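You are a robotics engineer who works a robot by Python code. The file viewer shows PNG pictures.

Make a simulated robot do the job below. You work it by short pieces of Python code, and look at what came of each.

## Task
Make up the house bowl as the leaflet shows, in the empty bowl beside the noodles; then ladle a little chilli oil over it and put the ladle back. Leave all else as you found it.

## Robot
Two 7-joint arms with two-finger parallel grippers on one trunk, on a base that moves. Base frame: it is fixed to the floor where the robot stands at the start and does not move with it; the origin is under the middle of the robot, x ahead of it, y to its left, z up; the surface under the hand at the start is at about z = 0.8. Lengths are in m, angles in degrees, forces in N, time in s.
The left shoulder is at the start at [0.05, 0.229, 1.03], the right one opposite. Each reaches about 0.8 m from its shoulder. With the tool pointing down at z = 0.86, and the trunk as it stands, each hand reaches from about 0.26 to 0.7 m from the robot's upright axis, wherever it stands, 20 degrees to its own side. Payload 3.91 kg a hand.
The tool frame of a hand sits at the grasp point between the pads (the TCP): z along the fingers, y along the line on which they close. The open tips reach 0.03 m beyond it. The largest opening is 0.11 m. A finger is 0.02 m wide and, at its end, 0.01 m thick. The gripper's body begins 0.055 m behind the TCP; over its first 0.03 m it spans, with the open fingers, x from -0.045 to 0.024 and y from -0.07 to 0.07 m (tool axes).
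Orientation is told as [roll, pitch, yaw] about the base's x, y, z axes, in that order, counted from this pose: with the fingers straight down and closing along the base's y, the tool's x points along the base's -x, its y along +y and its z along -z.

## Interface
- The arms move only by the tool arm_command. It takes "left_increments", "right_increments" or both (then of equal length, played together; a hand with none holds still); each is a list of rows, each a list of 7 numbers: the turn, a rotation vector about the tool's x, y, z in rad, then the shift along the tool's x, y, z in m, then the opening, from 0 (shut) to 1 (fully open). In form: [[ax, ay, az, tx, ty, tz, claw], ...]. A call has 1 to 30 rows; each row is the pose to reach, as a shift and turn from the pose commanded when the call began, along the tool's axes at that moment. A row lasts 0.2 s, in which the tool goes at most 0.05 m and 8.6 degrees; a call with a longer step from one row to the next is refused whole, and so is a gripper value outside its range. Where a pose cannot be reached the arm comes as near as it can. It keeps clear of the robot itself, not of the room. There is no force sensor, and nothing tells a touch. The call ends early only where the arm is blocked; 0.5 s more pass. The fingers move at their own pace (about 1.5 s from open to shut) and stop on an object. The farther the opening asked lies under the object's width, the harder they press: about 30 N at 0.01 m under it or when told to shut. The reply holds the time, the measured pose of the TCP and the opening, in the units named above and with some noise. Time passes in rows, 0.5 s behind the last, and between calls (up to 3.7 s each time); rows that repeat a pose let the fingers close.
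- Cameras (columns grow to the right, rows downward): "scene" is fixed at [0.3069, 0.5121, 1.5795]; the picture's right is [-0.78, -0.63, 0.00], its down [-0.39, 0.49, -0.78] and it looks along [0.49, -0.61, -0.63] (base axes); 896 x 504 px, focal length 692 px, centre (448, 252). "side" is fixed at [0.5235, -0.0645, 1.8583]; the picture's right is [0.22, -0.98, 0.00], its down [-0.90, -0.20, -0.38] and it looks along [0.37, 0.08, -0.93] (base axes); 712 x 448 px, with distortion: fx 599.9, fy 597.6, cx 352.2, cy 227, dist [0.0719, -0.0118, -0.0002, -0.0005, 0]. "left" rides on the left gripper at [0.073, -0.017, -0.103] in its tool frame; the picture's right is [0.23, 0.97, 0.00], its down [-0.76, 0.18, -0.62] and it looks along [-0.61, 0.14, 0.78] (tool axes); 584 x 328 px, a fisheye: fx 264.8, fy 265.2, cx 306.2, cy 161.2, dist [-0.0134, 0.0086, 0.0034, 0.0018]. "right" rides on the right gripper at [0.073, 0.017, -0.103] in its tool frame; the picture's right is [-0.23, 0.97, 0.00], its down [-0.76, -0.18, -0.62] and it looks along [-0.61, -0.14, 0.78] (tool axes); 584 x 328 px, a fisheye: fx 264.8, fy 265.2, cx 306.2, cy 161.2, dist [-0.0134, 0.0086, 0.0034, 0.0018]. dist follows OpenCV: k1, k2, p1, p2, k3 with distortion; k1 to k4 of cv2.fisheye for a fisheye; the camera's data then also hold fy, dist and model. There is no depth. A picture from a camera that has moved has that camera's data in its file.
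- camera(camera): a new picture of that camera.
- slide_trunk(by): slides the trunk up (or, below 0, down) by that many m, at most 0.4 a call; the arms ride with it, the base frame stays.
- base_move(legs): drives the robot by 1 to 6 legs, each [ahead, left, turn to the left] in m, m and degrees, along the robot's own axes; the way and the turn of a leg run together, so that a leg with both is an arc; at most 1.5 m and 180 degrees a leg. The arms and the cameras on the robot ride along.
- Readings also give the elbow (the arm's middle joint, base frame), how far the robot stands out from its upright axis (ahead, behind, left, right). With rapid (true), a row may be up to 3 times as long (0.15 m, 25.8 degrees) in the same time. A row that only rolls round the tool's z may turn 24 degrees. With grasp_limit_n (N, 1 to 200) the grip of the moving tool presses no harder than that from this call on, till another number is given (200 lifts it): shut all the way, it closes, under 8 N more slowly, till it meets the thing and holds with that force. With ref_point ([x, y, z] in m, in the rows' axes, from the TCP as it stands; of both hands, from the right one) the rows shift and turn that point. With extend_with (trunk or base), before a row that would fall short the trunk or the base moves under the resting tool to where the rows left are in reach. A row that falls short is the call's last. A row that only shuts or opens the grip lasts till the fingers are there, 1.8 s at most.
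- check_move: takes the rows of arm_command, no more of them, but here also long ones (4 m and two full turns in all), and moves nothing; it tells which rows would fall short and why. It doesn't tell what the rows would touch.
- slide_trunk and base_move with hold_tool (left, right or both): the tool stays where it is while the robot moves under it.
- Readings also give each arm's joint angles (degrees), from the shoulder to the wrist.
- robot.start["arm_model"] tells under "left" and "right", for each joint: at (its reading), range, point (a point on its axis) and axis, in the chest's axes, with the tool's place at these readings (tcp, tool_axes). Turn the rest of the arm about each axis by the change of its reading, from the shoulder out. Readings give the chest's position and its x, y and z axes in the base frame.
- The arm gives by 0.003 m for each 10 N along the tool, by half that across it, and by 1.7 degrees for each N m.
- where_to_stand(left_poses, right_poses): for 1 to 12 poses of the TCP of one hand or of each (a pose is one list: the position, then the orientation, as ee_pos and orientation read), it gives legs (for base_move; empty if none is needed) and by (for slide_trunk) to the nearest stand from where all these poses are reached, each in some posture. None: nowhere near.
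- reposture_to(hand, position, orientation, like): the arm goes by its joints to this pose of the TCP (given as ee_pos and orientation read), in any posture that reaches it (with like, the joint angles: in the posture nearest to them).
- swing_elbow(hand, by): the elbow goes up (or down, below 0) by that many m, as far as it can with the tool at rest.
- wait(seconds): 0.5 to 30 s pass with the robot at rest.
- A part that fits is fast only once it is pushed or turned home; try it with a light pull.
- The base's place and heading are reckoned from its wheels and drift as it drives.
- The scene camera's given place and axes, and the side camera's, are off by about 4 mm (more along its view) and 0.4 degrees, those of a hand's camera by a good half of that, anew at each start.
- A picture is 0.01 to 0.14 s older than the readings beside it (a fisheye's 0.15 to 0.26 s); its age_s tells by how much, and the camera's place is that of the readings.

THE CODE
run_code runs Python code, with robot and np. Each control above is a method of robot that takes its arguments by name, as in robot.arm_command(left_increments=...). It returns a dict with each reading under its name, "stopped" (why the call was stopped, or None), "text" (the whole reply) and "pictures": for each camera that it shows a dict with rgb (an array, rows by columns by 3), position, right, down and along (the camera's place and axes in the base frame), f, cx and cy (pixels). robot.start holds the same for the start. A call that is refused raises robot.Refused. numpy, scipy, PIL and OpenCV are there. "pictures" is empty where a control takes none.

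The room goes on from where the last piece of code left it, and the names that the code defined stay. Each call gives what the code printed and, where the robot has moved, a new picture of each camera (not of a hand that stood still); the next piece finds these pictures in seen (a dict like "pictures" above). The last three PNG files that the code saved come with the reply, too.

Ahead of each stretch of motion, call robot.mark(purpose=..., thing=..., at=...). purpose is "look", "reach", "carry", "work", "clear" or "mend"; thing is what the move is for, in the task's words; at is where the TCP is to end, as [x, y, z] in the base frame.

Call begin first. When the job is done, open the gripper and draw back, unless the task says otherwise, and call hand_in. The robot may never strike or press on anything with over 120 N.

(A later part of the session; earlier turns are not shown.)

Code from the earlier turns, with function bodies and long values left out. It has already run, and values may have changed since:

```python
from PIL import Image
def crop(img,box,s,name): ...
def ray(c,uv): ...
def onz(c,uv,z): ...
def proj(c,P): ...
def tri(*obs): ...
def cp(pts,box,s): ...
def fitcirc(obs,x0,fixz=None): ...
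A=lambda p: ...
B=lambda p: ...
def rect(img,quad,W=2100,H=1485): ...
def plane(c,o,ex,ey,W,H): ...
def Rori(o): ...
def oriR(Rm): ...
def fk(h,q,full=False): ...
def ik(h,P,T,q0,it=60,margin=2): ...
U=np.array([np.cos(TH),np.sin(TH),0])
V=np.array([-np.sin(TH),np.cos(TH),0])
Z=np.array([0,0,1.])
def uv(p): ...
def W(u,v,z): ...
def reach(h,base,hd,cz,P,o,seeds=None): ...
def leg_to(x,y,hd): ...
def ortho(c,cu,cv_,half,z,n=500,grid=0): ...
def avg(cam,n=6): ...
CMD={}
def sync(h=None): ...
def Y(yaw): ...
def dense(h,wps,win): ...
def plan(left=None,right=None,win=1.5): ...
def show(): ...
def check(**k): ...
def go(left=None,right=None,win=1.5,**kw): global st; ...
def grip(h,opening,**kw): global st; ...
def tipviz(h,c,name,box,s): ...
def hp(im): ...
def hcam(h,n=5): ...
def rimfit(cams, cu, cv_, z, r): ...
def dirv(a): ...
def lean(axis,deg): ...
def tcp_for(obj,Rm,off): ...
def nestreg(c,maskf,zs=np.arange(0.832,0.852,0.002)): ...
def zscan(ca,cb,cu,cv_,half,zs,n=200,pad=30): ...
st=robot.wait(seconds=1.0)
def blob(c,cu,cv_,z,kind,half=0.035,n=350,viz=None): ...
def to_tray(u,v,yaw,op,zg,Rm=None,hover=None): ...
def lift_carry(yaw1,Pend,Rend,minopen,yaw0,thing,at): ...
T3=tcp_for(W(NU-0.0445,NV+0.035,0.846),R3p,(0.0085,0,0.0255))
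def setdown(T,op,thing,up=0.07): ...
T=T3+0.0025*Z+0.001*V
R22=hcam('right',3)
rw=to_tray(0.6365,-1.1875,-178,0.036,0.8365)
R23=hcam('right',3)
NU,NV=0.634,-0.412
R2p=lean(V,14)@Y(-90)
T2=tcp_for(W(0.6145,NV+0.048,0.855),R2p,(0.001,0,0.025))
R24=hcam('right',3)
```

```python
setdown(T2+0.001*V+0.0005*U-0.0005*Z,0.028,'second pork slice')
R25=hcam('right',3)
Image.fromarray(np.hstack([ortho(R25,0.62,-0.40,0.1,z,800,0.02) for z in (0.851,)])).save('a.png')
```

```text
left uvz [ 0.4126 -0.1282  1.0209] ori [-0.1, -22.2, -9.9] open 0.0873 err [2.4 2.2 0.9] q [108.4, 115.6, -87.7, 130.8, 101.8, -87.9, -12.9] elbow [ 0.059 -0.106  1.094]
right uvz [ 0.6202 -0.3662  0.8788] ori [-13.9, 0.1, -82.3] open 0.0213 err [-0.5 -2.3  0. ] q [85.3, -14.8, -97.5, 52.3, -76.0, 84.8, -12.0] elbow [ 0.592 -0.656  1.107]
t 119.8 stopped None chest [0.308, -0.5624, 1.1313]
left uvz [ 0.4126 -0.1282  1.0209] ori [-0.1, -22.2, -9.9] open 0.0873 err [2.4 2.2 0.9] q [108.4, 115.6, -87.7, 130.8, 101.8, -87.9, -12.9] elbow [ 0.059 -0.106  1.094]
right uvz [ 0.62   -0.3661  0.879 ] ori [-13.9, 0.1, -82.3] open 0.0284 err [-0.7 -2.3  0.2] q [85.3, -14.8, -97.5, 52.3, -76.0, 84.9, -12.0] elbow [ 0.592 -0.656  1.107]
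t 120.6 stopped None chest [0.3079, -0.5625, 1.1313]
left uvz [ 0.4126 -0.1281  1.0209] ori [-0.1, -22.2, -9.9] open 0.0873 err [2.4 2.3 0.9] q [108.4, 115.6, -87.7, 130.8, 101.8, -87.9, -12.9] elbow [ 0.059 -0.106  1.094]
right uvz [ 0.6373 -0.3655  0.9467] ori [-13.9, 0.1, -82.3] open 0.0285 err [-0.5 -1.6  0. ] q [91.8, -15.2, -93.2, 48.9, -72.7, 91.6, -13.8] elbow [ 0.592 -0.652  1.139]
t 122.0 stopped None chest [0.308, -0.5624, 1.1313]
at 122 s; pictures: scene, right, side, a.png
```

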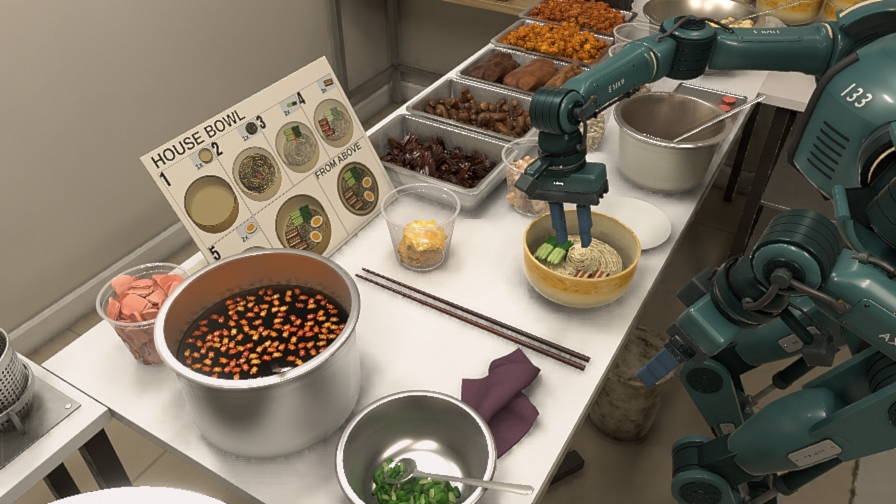

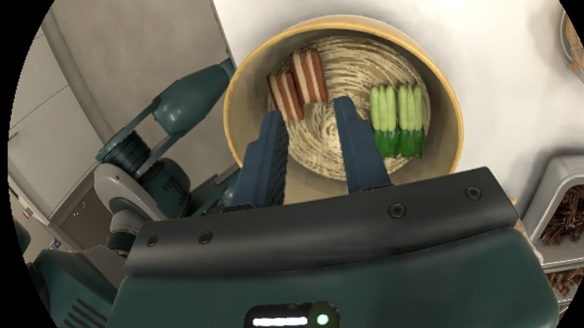

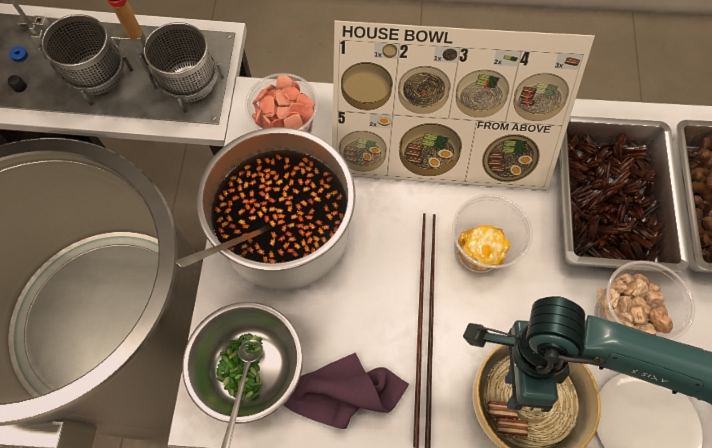

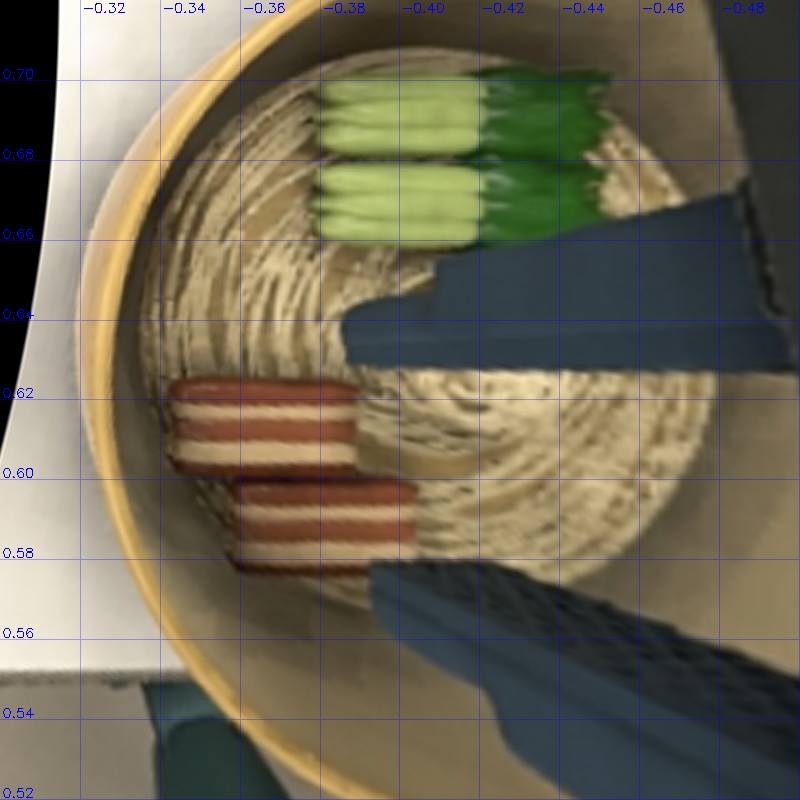

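```python
robot.mark(purpose='reach',thing='third pork slice',at=[float(x) for x in W(0.6655,-1.0625,0.836)])
rw=to_tray(0.6655,-1.0625,-229,0.038,0.8365)
print(len(plan(right=rw)[0]['right']))
go(right=rw)
R26=hcam('right',3); print(blob(R26,0.663,-1.061,0.811,'pork'))
```

```text
26
left uvz [ 0.4127 -0.1281  1.0209] ori [-0.1, -22.1, -9.9] open 0.0873 err [2.5 2.3 0.9] q [108.2, 115.3, -86.7, 130.6, 102.4, -88.5, -12.7] elbow [ 0.061 -0.105  1.092]
right uvz [ 0.6664 -1.0625  0.8357] ori [0.1, -0.4, 138.8] open 0.0376 err [ 0.9  0.2 -0.8] q [95.1, 94.5, -113.1, 96.7, -92.3, 72.4, 63.6] elbow [ 0.391 -1.117  1.118]
t 127.5 stopped None chest [0.3079, -0.5621, 1.1265]
(array([ 0.6657, -1.0646]), -49.3, array([0.046 , 0.0223]))
at 128 s; pictures: scene, right, side
```

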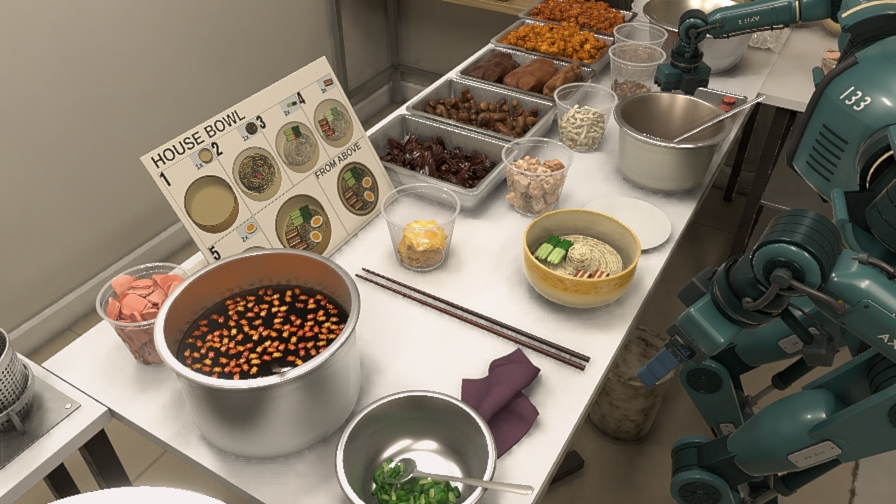

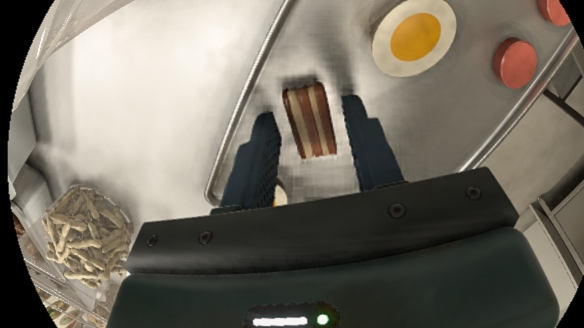

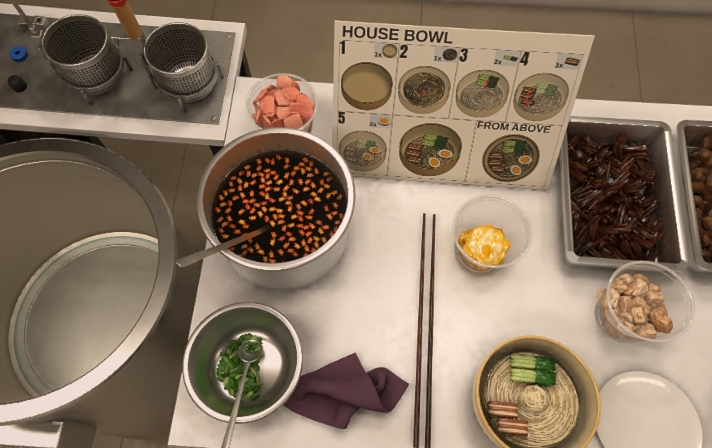

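```python
grip('right',0.0)
R1p=lean(V,13)@Y(-90)
T1=tcp_for(W(0.640,-0.3625,0.8545),R1p,(-0.001,0,0.026))
lift_carry(-90,T1+0.035*Z,R1p,0.015,-229,'third pork slice',T1)
R27=hcam('right',3)
Image.fromarray(np.hstack([ortho(R27,0.62,-0.40,0.1,z,700,0.02) for z in (0.851,0.894)])).save('a.png')
```

```text
left uvz [ 0.4126 -0.1281  1.0209] ori [-0.1, -22.1, -9.9] open 0.0873 err [2.4 2.3 0.9] q [108.2, 115.3, -86.7, 130.6, 102.4, -88.5, -12.7] elbow [ 0.061 -0.105  1.092]
right uvz [ 0.666  -1.0626  0.8356] ori [0.1, -0.4, 138.8] open 0.0217 err [ 0.6 -0.  -0.9] q [95.1, 94.5, -113.1, 96.7, -92.3, 72.4, 63.6] elbow [ 0.391 -1.117  1.118]
t 129.1 stopped None chest [0.3079, -0.5621, 1.1265]
left uvz [ 0.4127 -0.1281  1.021 ] ori [-0.1, -22.1, -9.9] open 0.0873 err [2.5 2.3 1. ] q [107.2, 115.0, -85.3, 130.4, 103.0, -88.5, -12.6] elbow [ 0.059 -0.106  1.091]
right uvz [ 0.6324 -1.0221  0.994 ] ori [-0.1, 0.0, 159.8] open 0.0211 err [ 2.7 -1.7 -1. ] q [102.6, 100.3, -89.2, 111.5, -87.1, 103.1, 51.7] elbow [ 0.358 -1.127  1.114]
t 131.3 stopped None chest [0.3078, -0.562, 1.1225]
left uvz [ 0.4127 -0.1281  1.0209] ori [-0.1, -22.1, -9.9] open 0.0873 err [2.5 2.3 0.9] q [107.0, 115.2, -85.6, 130.5, 102.8, -88.2, -12.7] elbow [ 0.062 -0.105  1.09 ]
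right uvz [ 0.6448 -0.3616  0.9124] ori [-13.1, 0.1, -82.1] open 0.0211 err [-1.  -0.2 -2.4] q [87.9, -16.9, -92.5, 45.1, -77.5, 90.8, -16.1] elbow [ 0.59  -0.645  1.114]
t 136.0 stopped None chest [0.308, -0.562, 1.125]
at 136 s; pictures: scene, right, side, a.png
```

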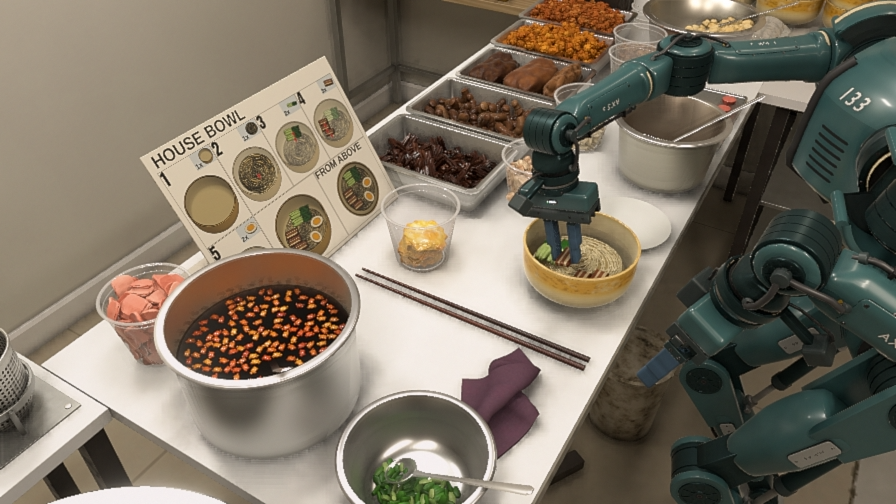

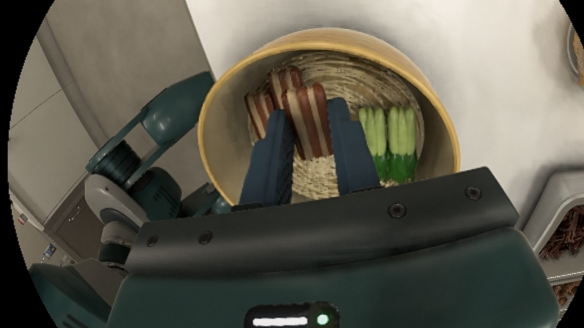

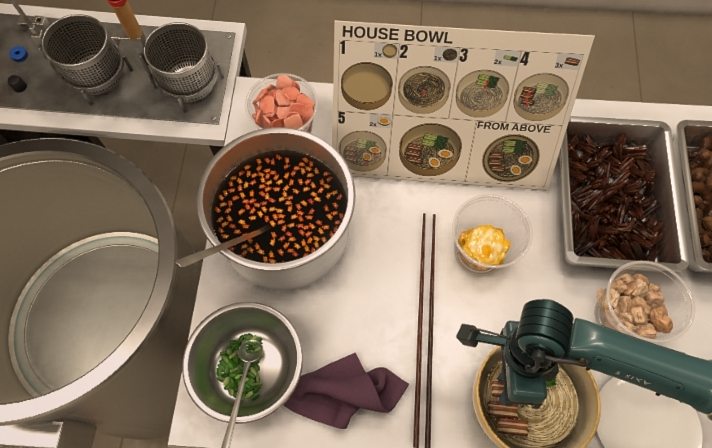

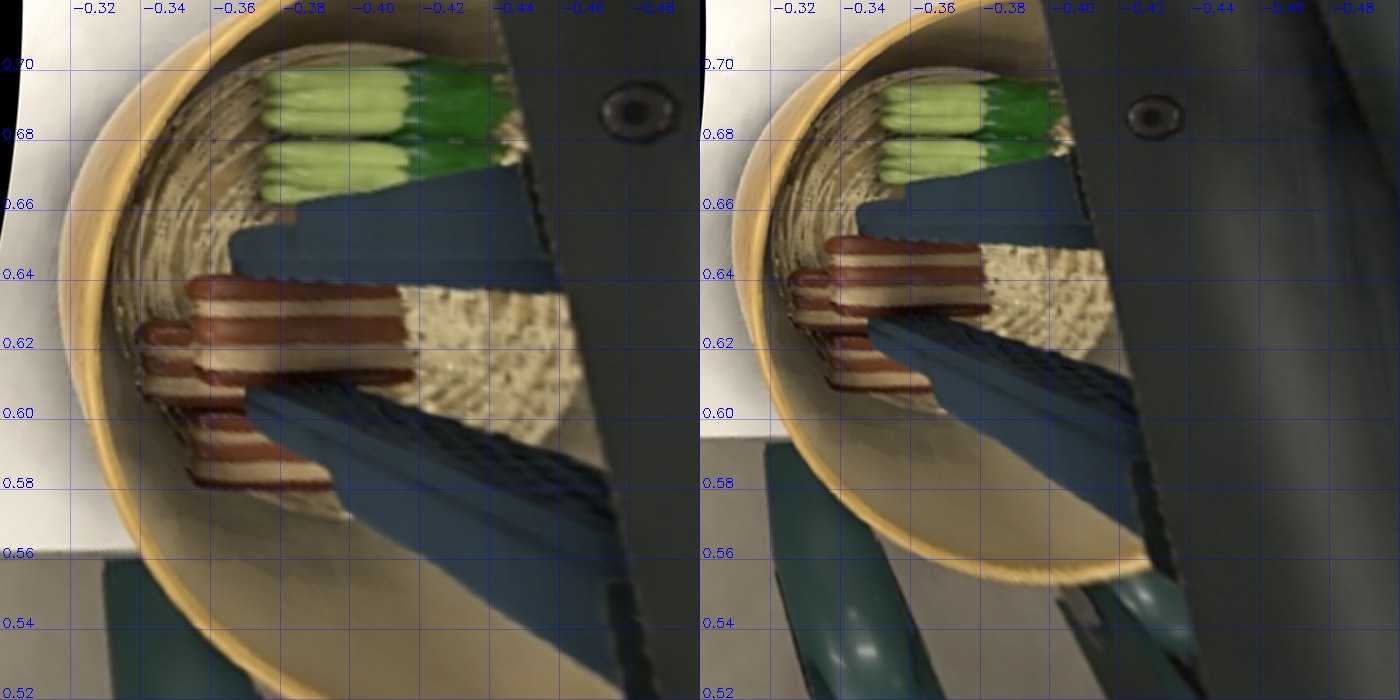

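```python
def setdown(T,op,thing,up=0.07,dirn=None):
    go(right=[(T+0.008*Z,None,None,0.018),(T,None,None,0.006)])
    Rm=CMD['right'][1]; dn=-Rm[:,2] if dirn is None else dirn
    robot.mark(purpose='clear',thing=thing,at=[float(x) for x in T+up*dn])
    grip('right',op)
    go(right=[(T+0.02*dn,None,None,0.015),(T+up*dn,None,None,0.035)])
setdown(T1+0.002*U+0.0005*V+0.001*Z,0.028,'third pork slice',dirn=Z)
R28=hcam('right',3)
Image.fromarray(np.hstack([ortho(R28,0.63,-0.40,0.1,z,800,0.02) for z in (0.851,)])).save('a.png')
```

```text
left uvz [ 0.4126 -0.1282  1.0209] ori [-0.1, -22.1, -9.9] open 0.0873 err [2.4 2.2 0.9] q [107.0, 115.2, -85.6, 130.5, 102.8, -88.2, -12.7] elbow [ 0.062 -0.105  1.09 ]
right uvz [ 0.6502 -0.3636  0.8798] ori [-12.9, 0.2, -82.2] open 0.0211 err [ 2.7 -2.3 -1. ] q [84.6, -17.4, -94.4, 43.2, -79.0, 88.1, -17.9] elbow [ 0.584 -0.642  1.096]
t 137.3 stopped None chest [0.308, -0.5621, 1.125]
left uvz [ 0.4126 -0.1281  1.0209] ori [-0.1, -22.1, -9.9] open 0.0873 err [2.4 2.3 0.9] q [107.0, 115.2, -85.6, 130.5, 102.8, -88.2, -12.7] elbow [ 0.062 -0.105  1.09 ]
right uvz [ 0.6503 -0.3636  0.8797] ori [-12.9, 0.2, -82.2] open 0.0285 err [ 2.8 -2.3 -1.1] q [84.6, -17.4, -94.4, 43.2, -79.0, 88.1, -17.9] elbow [ 0.584 -0.642  1.096]
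t 137.9 stopped None chest [0.308, -0.562, 1.125]
left uvz [ 0.4126 -0.1282  1.0209] ori [-0.1, -22.1, -9.9] open 0.0873 err [2.4 2.2 0.9] q [107.0, 115.2, -85.6, 130.5, 102.8, -88.2, -12.7] elbow [ 0.062 -0.105  1.09 ]
right uvz [ 0.6474 -0.363   0.9504] ori [-12.9, 0.2, -82.2] open 0.0285 err [-0.1 -2.1 -0.4] q [91.5, -16.5, -90.3, 45.3, -75.9, 93.9, -15.6] elbow [ 0.589 -0.646  1.133]
t 139.3 stopped None chest [0.308, -0.5621, 1.1249]
at 139 s; pictures: scene, right, side, a.png
```

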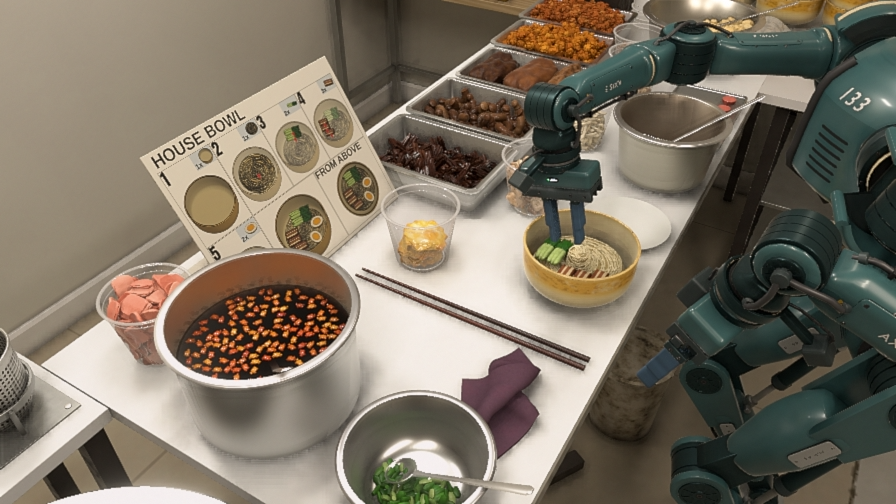

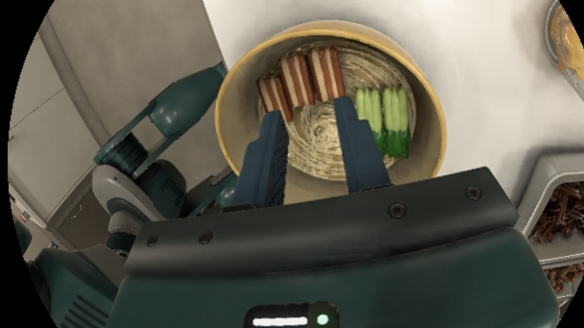

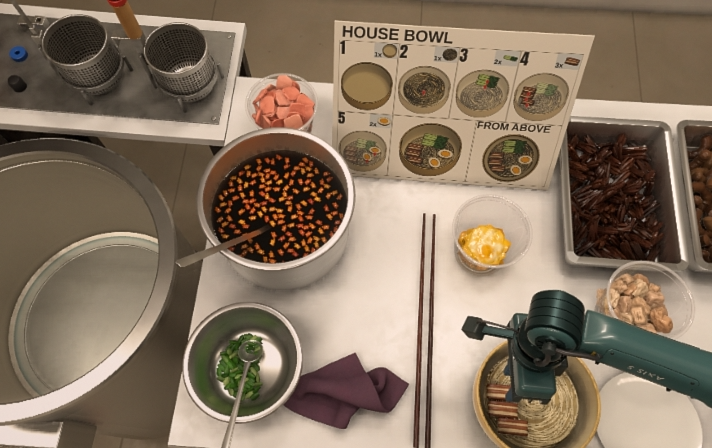

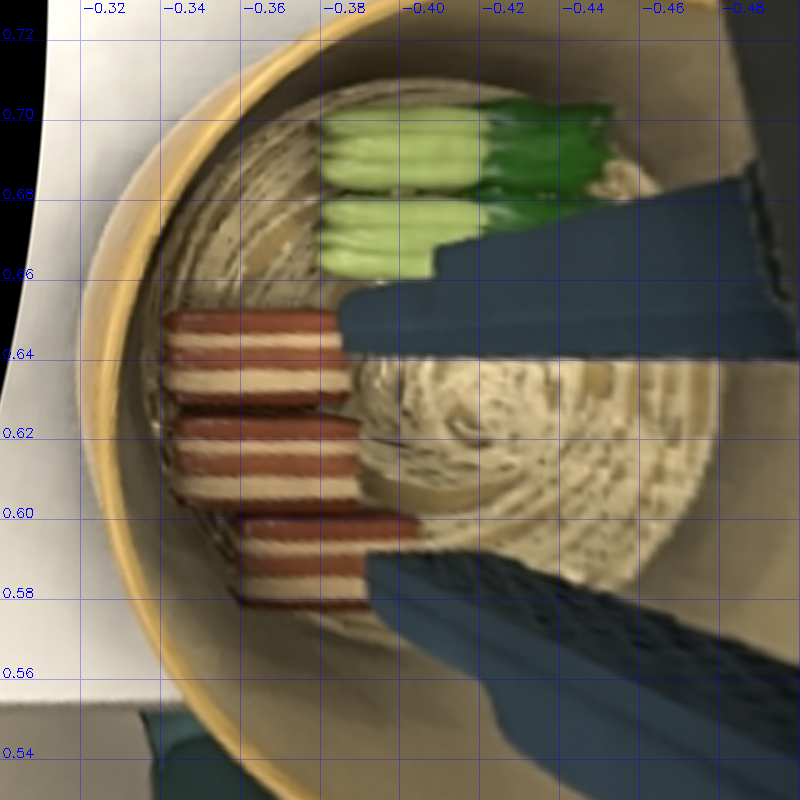

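```python
robot.mark(purpose='reach',thing='first egg half',at=[float(x) for x in W(0.649,-1.1335,0.84)])
rw=to_tray(0.649,-1.1335,-107,0.054,0.841)
rw[2]=(W(0.64,-1.12,0.95),Y(-107),None)
go(right=rw)
R29=hcam('right',3); print(blob(R29,0.648,-1.1335,0.821,'egg'))
Image.fromarray(np.hstack([ortho(R29,0.648,-1.1335,0.05,z,700,0.02) for z in (0.821,)])).save('a.png')
```

```text
left uvz [ 0.4126 -0.1281  1.0209] ori [-0.1, -22.1, -9.9] open 0.0873 err [2.4 2.3 0.9] q [106.3, 115.0, -84.3, 130.3, 103.4, -88.5, -12.6] elbow [ 0.061 -0.106  1.09 ]
right uvz [ 0.6488 -1.1343  0.8399] ori [-0.2, 0.1, -99.1] open 0.0536 err [-0.1 -0.9 -1.1] q [85.3, 98.9, -102.8, 88.3, -88.6, 72.7, -72.0] elbow [ 0.362 -1.122  1.122]
t 144.4 stopped None chest [0.3079, -0.562, 1.1212]
(array([ 0.6497, -1.1318]), 73.0, array([0.0274, 0.0201]))
at 144 s; pictures: scene, right, side, a.png
```

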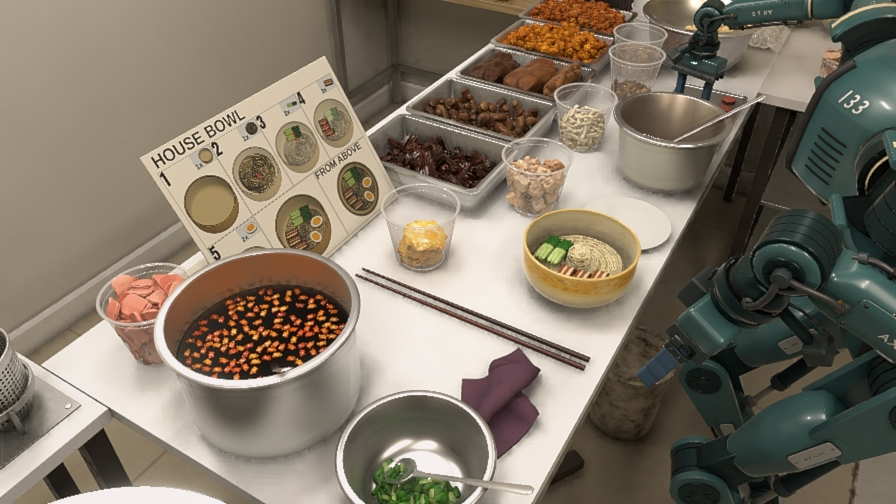

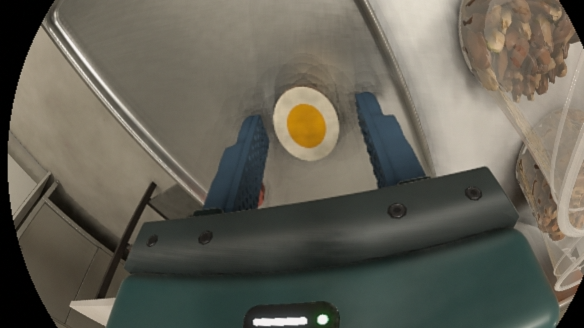

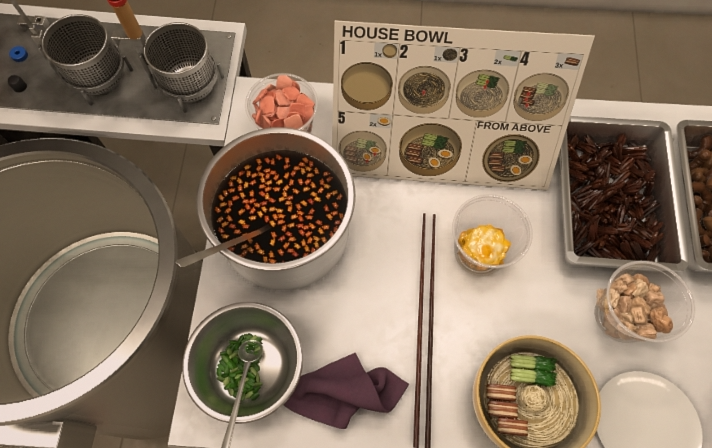

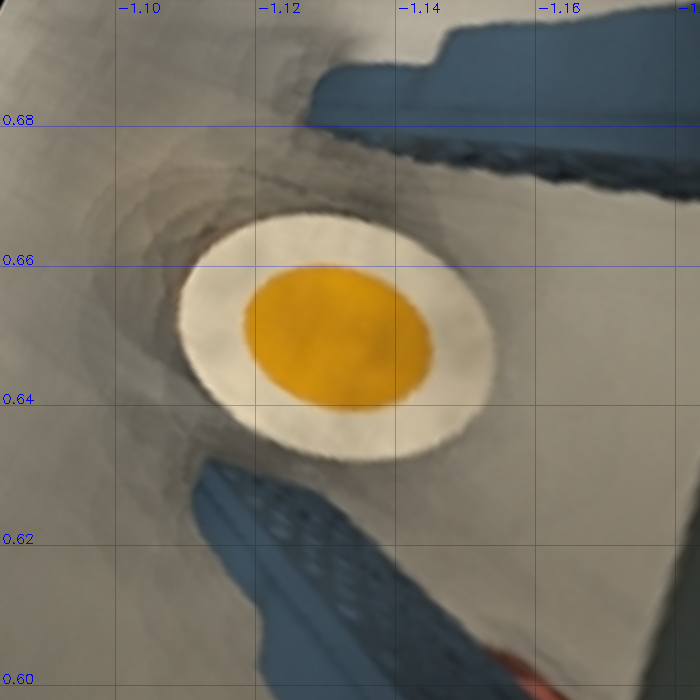

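```python
def yolk():
    im=robot.camera(camera='right')['pictures']['right']['rgb'][70:190,260:360].astype(int); m=((im[...,0]-im[...,2])>0.6*im[...,0])&(im[...,0]>90)&(im[...,1]>0.55*im[...,0])
    ys,xs=np.nonzero(m); return (round(xs.mean()+260,1),round(ys.mean()+70,1),len(xs))
grip('right',0.0,grasp_limit_n=8)
print(yolk())
Re2=Y(-150); TE2=tcp_for(W(0.589,-0.4375,0.8615),Re2,(0.0025,0,0.019))
robot.mark(purpose='carry',thing='first egg half',at=[float(x) for x in TE2])
P=CMD['right'][0].copy()
go(right=[(P+0.02*Z,None,None,0.012),(W(0.645,-1.12,0.91),None,None,0.03),(W(0.635,-1.06,0.995),Y(-113),None,0.04)],win=2)
print(yolk())
```

```text
left uvz [ 0.4126 -0.1281  1.0209] ori [-0.1, -22.1, -9.9] open 0.0873 err [2.4 2.3 0.9] q [106.3, 114.9, -84.3, 130.3, 103.4, -88.5, -12.6] elbow [ 0.061 -0.106  1.09 ]
right uvz [ 0.6488 -1.1343  0.84  ] ori [-0.2, 0.1, -99.1] open 0.0334 err [-0.1 -0.9 -1. ] q [85.3, 98.9, -102.8, 88.3, -88.6, 72.6, -71.9] elbow [ 0.362 -1.122  1.122]
t 146.4 stopped None chest [0.3079, -0.562, 1.1212]
(np.float64(309.4), np.float64(126.5), 1348)
left uvz [ 0.4127 -0.1282  1.0211] ori [-0.1, -22.2, -9.9] open 0.0873 err [2.5 2.2 1.1] q [106.4, 114.7, -83.9, 130.2, 103.7, -88.9, -12.4] elbow [ 0.064 -0.105  1.087]
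right uvz [ 0.6358 -1.0618  0.9944] ori [-0.2, 0.0, -105.2] open 0.0334 err [ 1.  -1.7 -0.6] q [92.3, 101.4, -79.7, 104.8, -87.0, 102.4, -51.1] elbow [ 0.353 -1.122  1.12 ]
t 148.4 stopped None chest [0.3072, -0.5635, 1.1193]
(np.float64(309.4), np.float64(126.4), 1344)
at 148 s; pictures: scene, right, side
```

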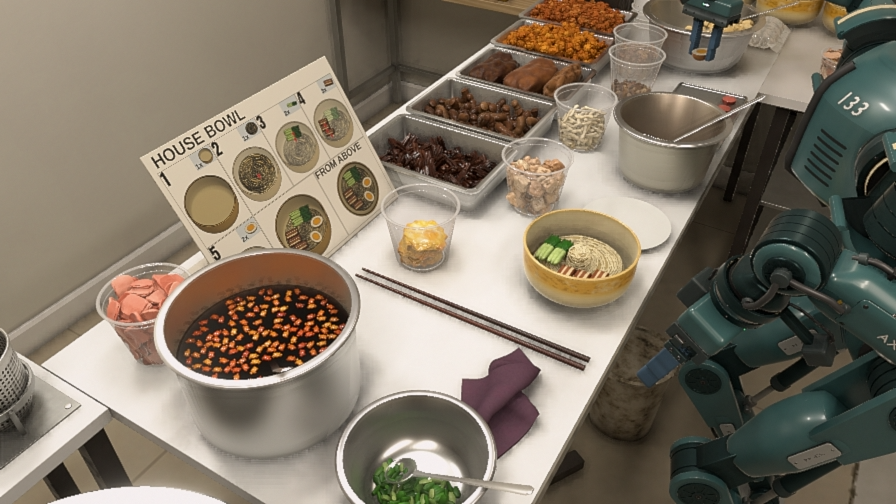

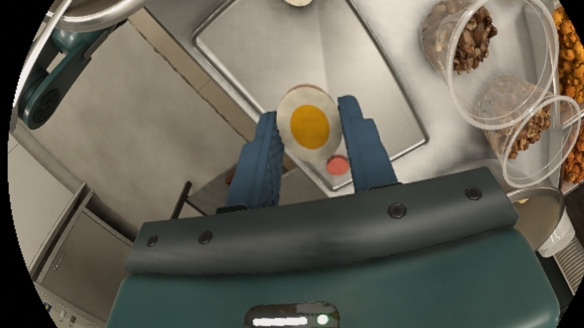

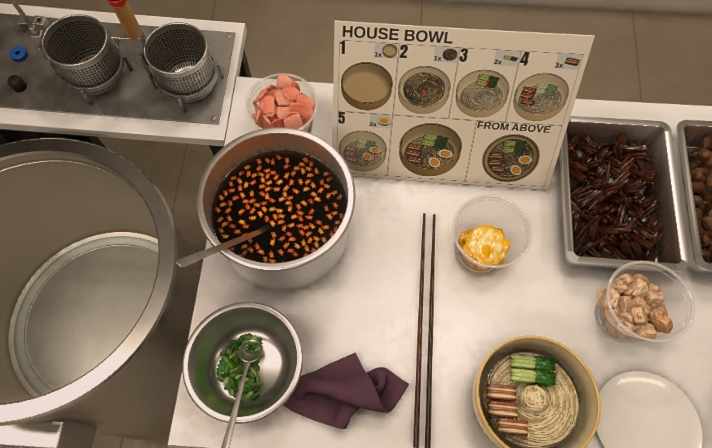

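```python
go(right=[(W(0.64,-0.93,1.005),Y(-121),None,0.042),(W(0.63,-0.62,1.005),Y(-142),None,0.042),(W(0.595,-0.465,0.965),Re2,None,0.042),(TE2+0.04*Z,Re2,None,0.025)],win=2)
R30=hcam('right',3); print(yolk())
Image.fromarray(np.hstack([ortho(R30,0.62,-0.42,0.1,z,700,0.02) for z in (0.851,0.9015)])).save('a.png')
```

```text
left uvz [ 0.4127 -0.1281  1.0209] ori [-0.1, -22.1, -9.9] open 0.0873 err [2.5 2.3 0.9] q [104.8, 114.8, -82.6, 130.1, 104.1, -88.3, -12.5] elbow [ 0.064 -0.103  1.093]
right uvz [ 0.5864 -0.4411  0.9206] ori [-0.1, 0.1, -142.0] open 0.0334 err [-0.2 -2.4  0.1] q [91.2, 2.1, -92.7, 91.7, -88.9, 87.2, 71.4] elbow [ 0.627 -0.739  1.121]
t 152.4 stopped None chest [0.3083, -0.5618, 1.1174]
(np.float64(309.6), np.float64(126.5), 1352)
at 152 s; pictures: scene, right, side, a.png
```

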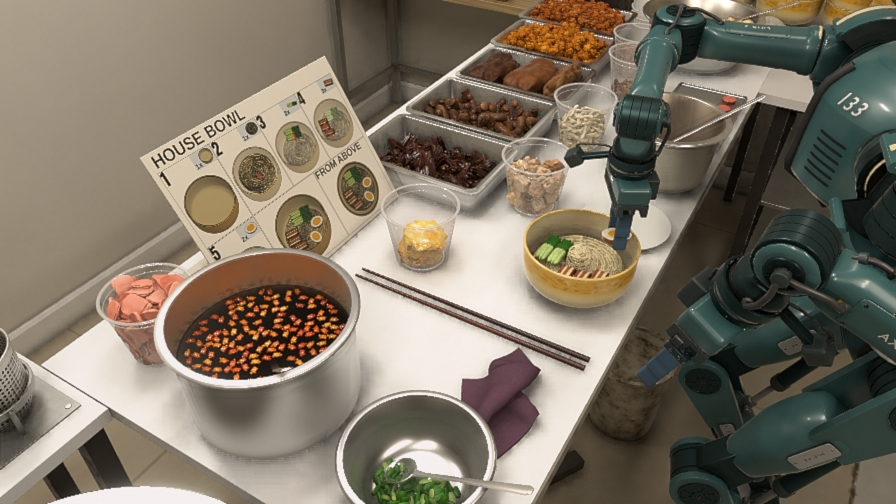

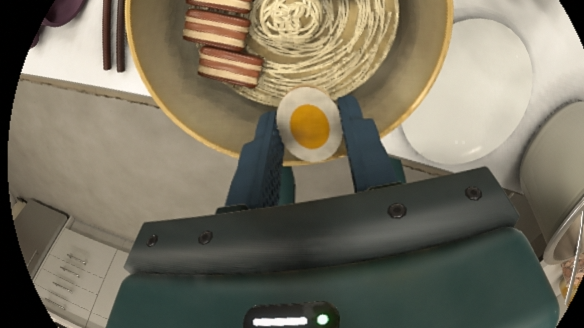

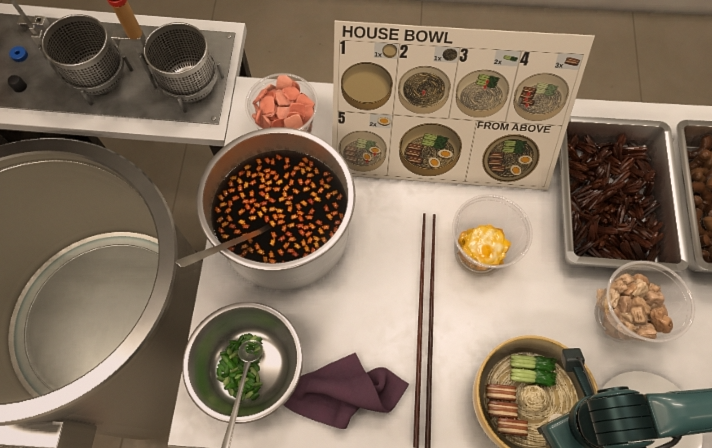

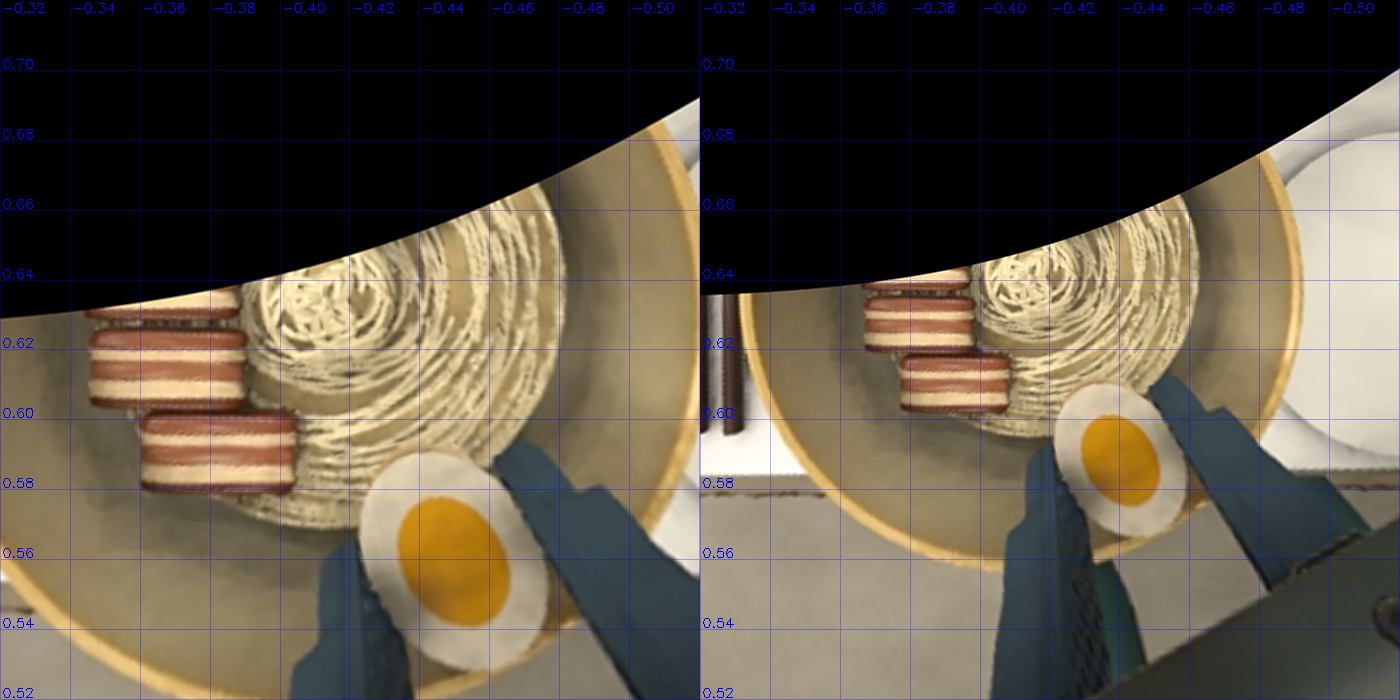

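```python
setdown(TE2+0.003*U+0.001*V-0.0005*Z,0.040,'first egg half')
R31=hcam('right',3)
Image.fromarray(np.hstack([ortho(R31,0.62,-0.42,0.1,z,800,0.02) for z in (0.86,)])).save('a.png')
```

```text
left uvz [ 0.4126 -0.1281  1.0209] ori [-0.1, -22.2, -9.9] open 0.0873 err [2.4 2.3 0.9] q [104.8, 114.8, -82.6, 130.1, 104.1, -88.3, -12.5] elbow [ 0.064 -0.103  1.093]
right uvz [ 0.5893 -0.4392  0.88  ] ori [-0.2, 0.2, -142.0] open 0.0334 err [-0.3 -1.5 -0. ] q [87.6, 1.7, -96.0, 90.4, -92.6, 83.7, 70.8] elbow [ 0.631 -0.736  1.103]
t 153.8 stopped None chest [0.3083, -0.5618, 1.1174]
left uvz [ 0.4126 -0.1281  1.0209] ori [-0.1, -22.2, -9.9] open 0.0873 err [2.4 2.3 0.9] q [104.8, 114.8, -82.6, 130.1, 104.1, -88.3, -12.5] elbow [ 0.064 -0.103  1.093]
right uvz [ 0.5893 -0.4392  0.8799] ori [-0.2, 0.2, -142.0] open 0.0405 err [-0.3 -1.5 -0.1] q [87.6, 1.7, -96.0, 90.4, -92.6, 83.7, 70.8] elbow [ 0.631 -0.736  1.103]
t 154.4 stopped None chest [0.3083, -0.5618, 1.1174]
left uvz [ 0.4126 -0.1281  1.0209] ori [-0.1, -22.1, -9.9] open 0.0873 err [2.4 2.3 0.9] q [104.8, 114.8, -82.6, 130.1, 104.1, -88.3, -12.5] elbow [ 0.064 -0.103  1.093]
right uvz [ 0.5893 -0.4392  0.9493] ori [-0.2, 0.4, -142.0] open 0.0405 err [-0.3 -1.5 -0.7] q [93.8, 2.1, -90.1, 91.1, -86.4, 89.7, 70.9] elbow [ 0.626 -0.74   1.136]
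t 155.8 stopped None chest [0.3083, -0.5618, 1.1174]
at 156 s; pictures: scene, right, side, a.png
```

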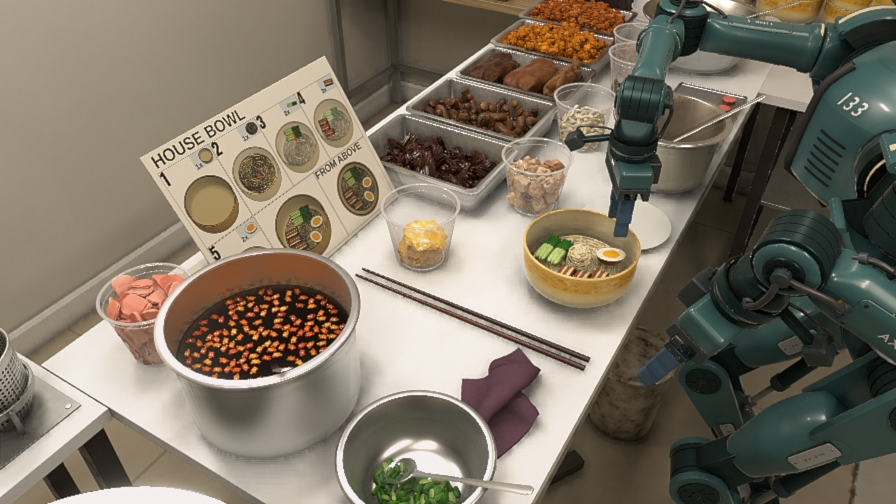

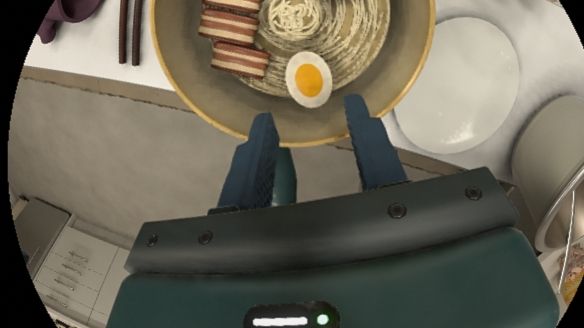

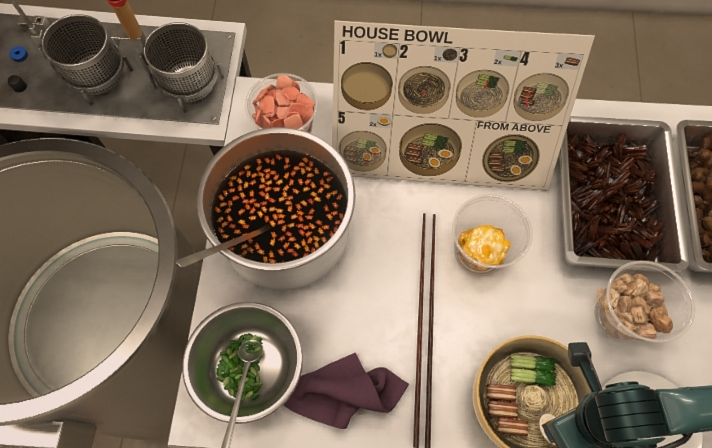

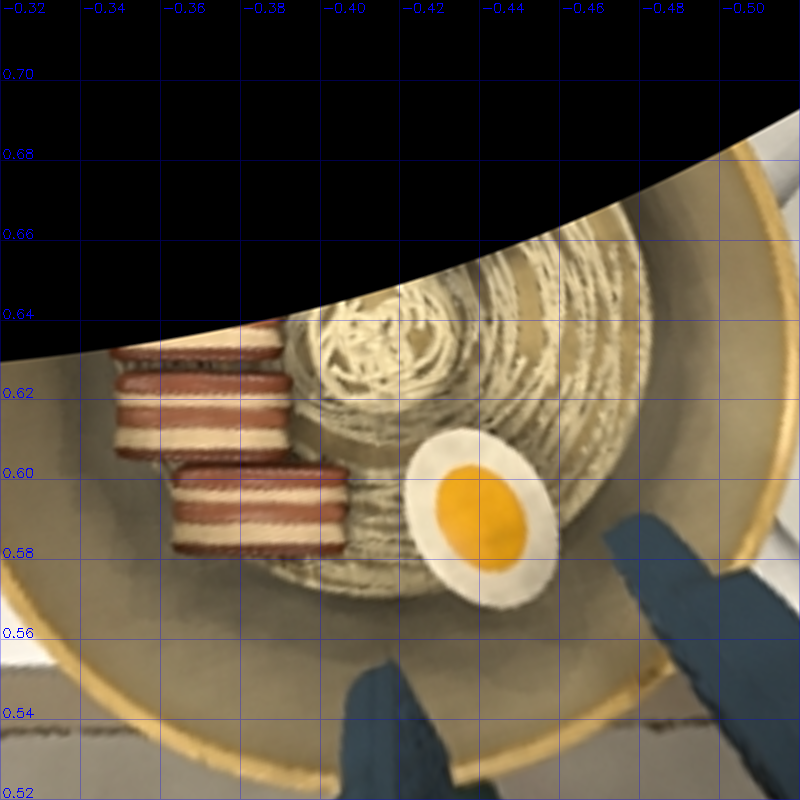

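```python
Re1=lean(U,20)@Y(-89)
TG=tcp_for(W(0.6685,-0.9975,0.8215),Re1,(0,0,0.018))
robot.mark(purpose='reach',thing='second egg half',at=[float(x) for x in TG])
rw=[(W(0.62,-0.56,1.005),Y(-138),0.046/0.11),(W(0.655,-0.96,1.005),lean(U,12)@Y(-95),None),(TG-0.11*Re1[:,2],Re1,None),(TG-0.03*Re1[:,2],None,None,0.03)]
go(right=rw)
R32=hcam('right',3); print(blob(R32,0.668,-0.9975,0.821,'egg'))
Image.fromarray(np.hstack([ortho(R32,0.668,-0.9975,0.06,z,700,0.02) for z in (0.821,)])).save('a.png')
```

```text
left uvz [ 0.4126 -0.1282  1.0209] ori [-0.1, -22.1, -9.9] open 0.0873 err [2.4 2.2 0.9] q [104.7, 114.9, -82.8, 130.2, 103.9, -88.0, -12.6] elbow [ 0.06  -0.108  1.093]
right uvz [ 0.6679 -1.0151  0.8646] ori [0.2, 20.3, -81.0] open 0.0454 err [-0.4 -1.3 -2. ] q [74.3, 95.6, -89.7, 94.7, -68.7, 72.0, -86.1] elbow [ 0.382 -1.115  1.119]
t 160.0 stopped None chest [0.3087, -0.5631, 1.1197]
(array([ 0.6703, -0.9947]), -88.0, array([0.0277, 0.0202]))
at 160 s; pictures: scene, right, side, a.png
```

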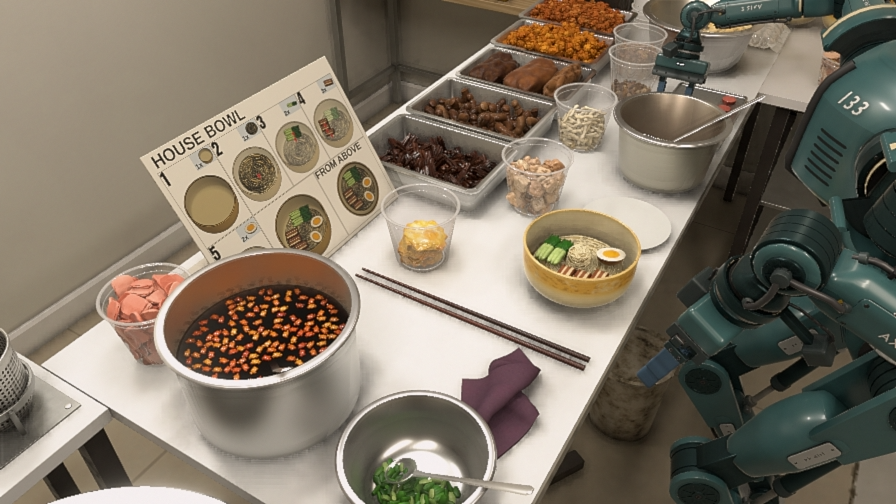

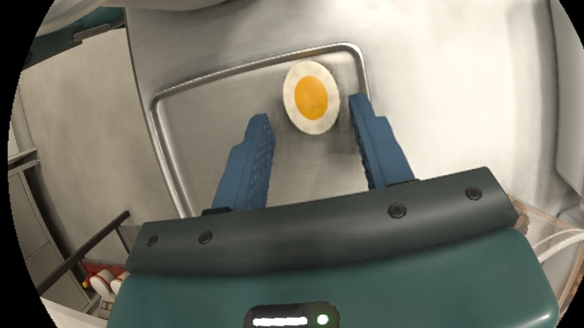

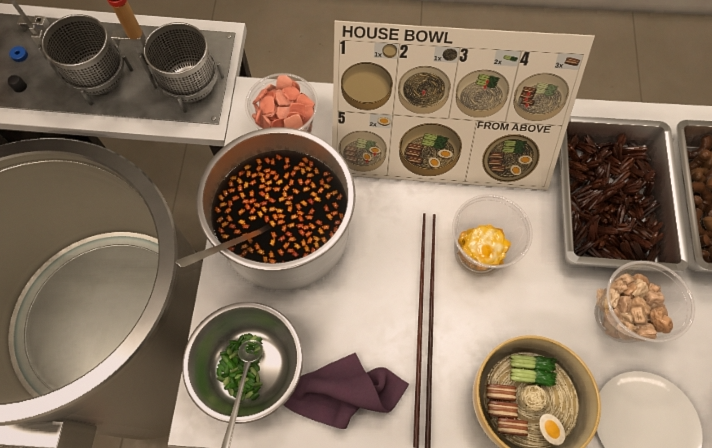

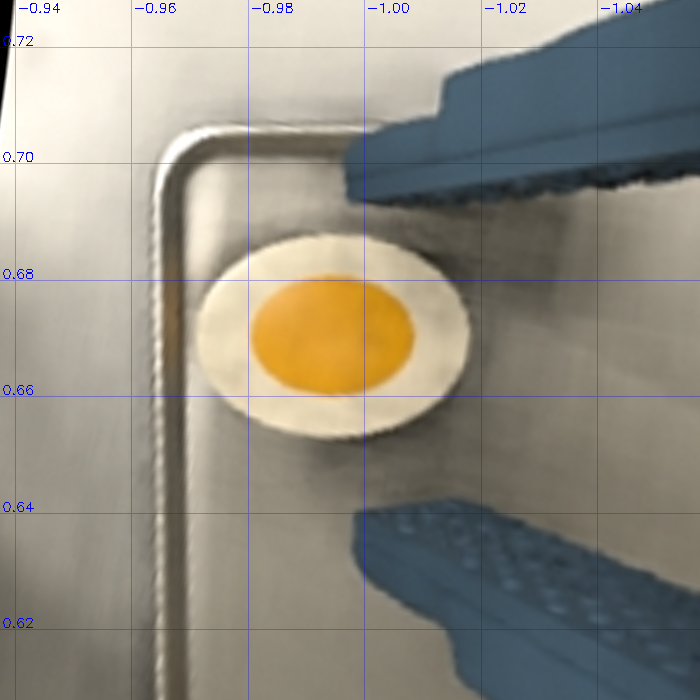

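```python
TG=tcp_for(W(0.670,-0.9940,0.823),Re1,(0,0,0.018))
go(right=[(TG-0.015*Re1[:,2],None,None,0.012),(TG,None,None,0.008)])
grip('right',0.0)
print(yolk()); R33=hcam('right',2); e=blob(R33,0.670,-0.995,0.821,'egg'); print(e)
offE=Rori(st['right_orientation']).T@(W(e[0][0],e[0][1],0.821)-np.array(st['right_ee_pos'])); print(offE)
Re1b=lean(U,20)@Y(-90)
TE1=tcp_for(W(0.636,-0.460,0.8615),Re1b,(offE[0],0,offE[2]))
robot.mark(purpose='carry',thing='second egg half',at=[float(x) for x in TE1])
go(right=[(TG-0.02*Re1[:,2],None,None,0.012),(TG-0.09*Re1[:,2],None,None,0.03),(W(0.66,-1.02,0.995),Re1b,None,0.04)],win=2)
print(yolk())
```

```text
left uvz [ 0.4126 -0.1282  1.0209] ori [-0.1, -22.2, -9.9] open 0.0873 err [2.4 2.2 0.9] q [104.7, 114.9, -82.8, 130.2, 103.9, -88.0, -12.6] elbow [ 0.06  -0.108  1.093]
right uvz [ 0.6711 -1.0035  0.8386] ori [0.0, 20.2, -81.0] open 0.0454 err [ 1.6 -3.1 -1.3] q [71.9, 93.2, -91.6, 94.6, -69.1, 67.3, -85.4] elbow [ 0.392 -1.113  1.121]
t 161.3 stopped None chest [0.3086, -0.563, 1.1197]
left uvz [ 0.4126 -0.1281  1.0209] ori [-0.1, -22.2, -9.9] open 0.0873 err [2.4 2.3 0.9] q [104.7, 114.9, -82.8, 130.2, 103.9, -88.0, -12.6] elbow [ 0.06  -0.108  1.093]
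right uvz [ 0.671  -1.0032  0.8386] ori [0.2, 20.0, -80.9] open 0.0333 err [ 1.4 -2.9 -1.3] q [71.9, 93.3, -91.5, 94.9, -69.5, 67.1, -85.1] elbow [ 0.392 -1.113  1.121]
t 162.7 stopped None chest [0.3087, -0.563, 1.1197]
(np.float64(309.7), np.float64(127.4), 1512)
(array([ 0.673, -0.996]), -87.9, array([0.0281, 0.0207]))
[0.0007 0.0021 0.019 ]
left uvz [ 0.4127 -0.1282  1.0209] ori [-0.1, -22.1, -9.9] open 0.0873 err [2.5 2.2 0.9] q [104.7, 114.9, -82.8, 130.2, 103.9, -88.0, -12.6] elbow [ 0.06  -0.108  1.093]
right uvz [ 0.6615 -1.0214  0.9935] ori [-0.3, 20.1, -82.0] open 0.0333 err [ 1.7 -1.2 -1.5] q [80.1, 98.4, -72.1, 96.3, -67.9, 94.1, -77.6] elbow [ 0.365 -1.12   1.13 ]
t 164.8 stopped None chest [0.3087, -0.563, 1.1197]
(np.float64(309.7), np.float64(127.4), 1510)
at 165 s; pictures: scene, right, side
```

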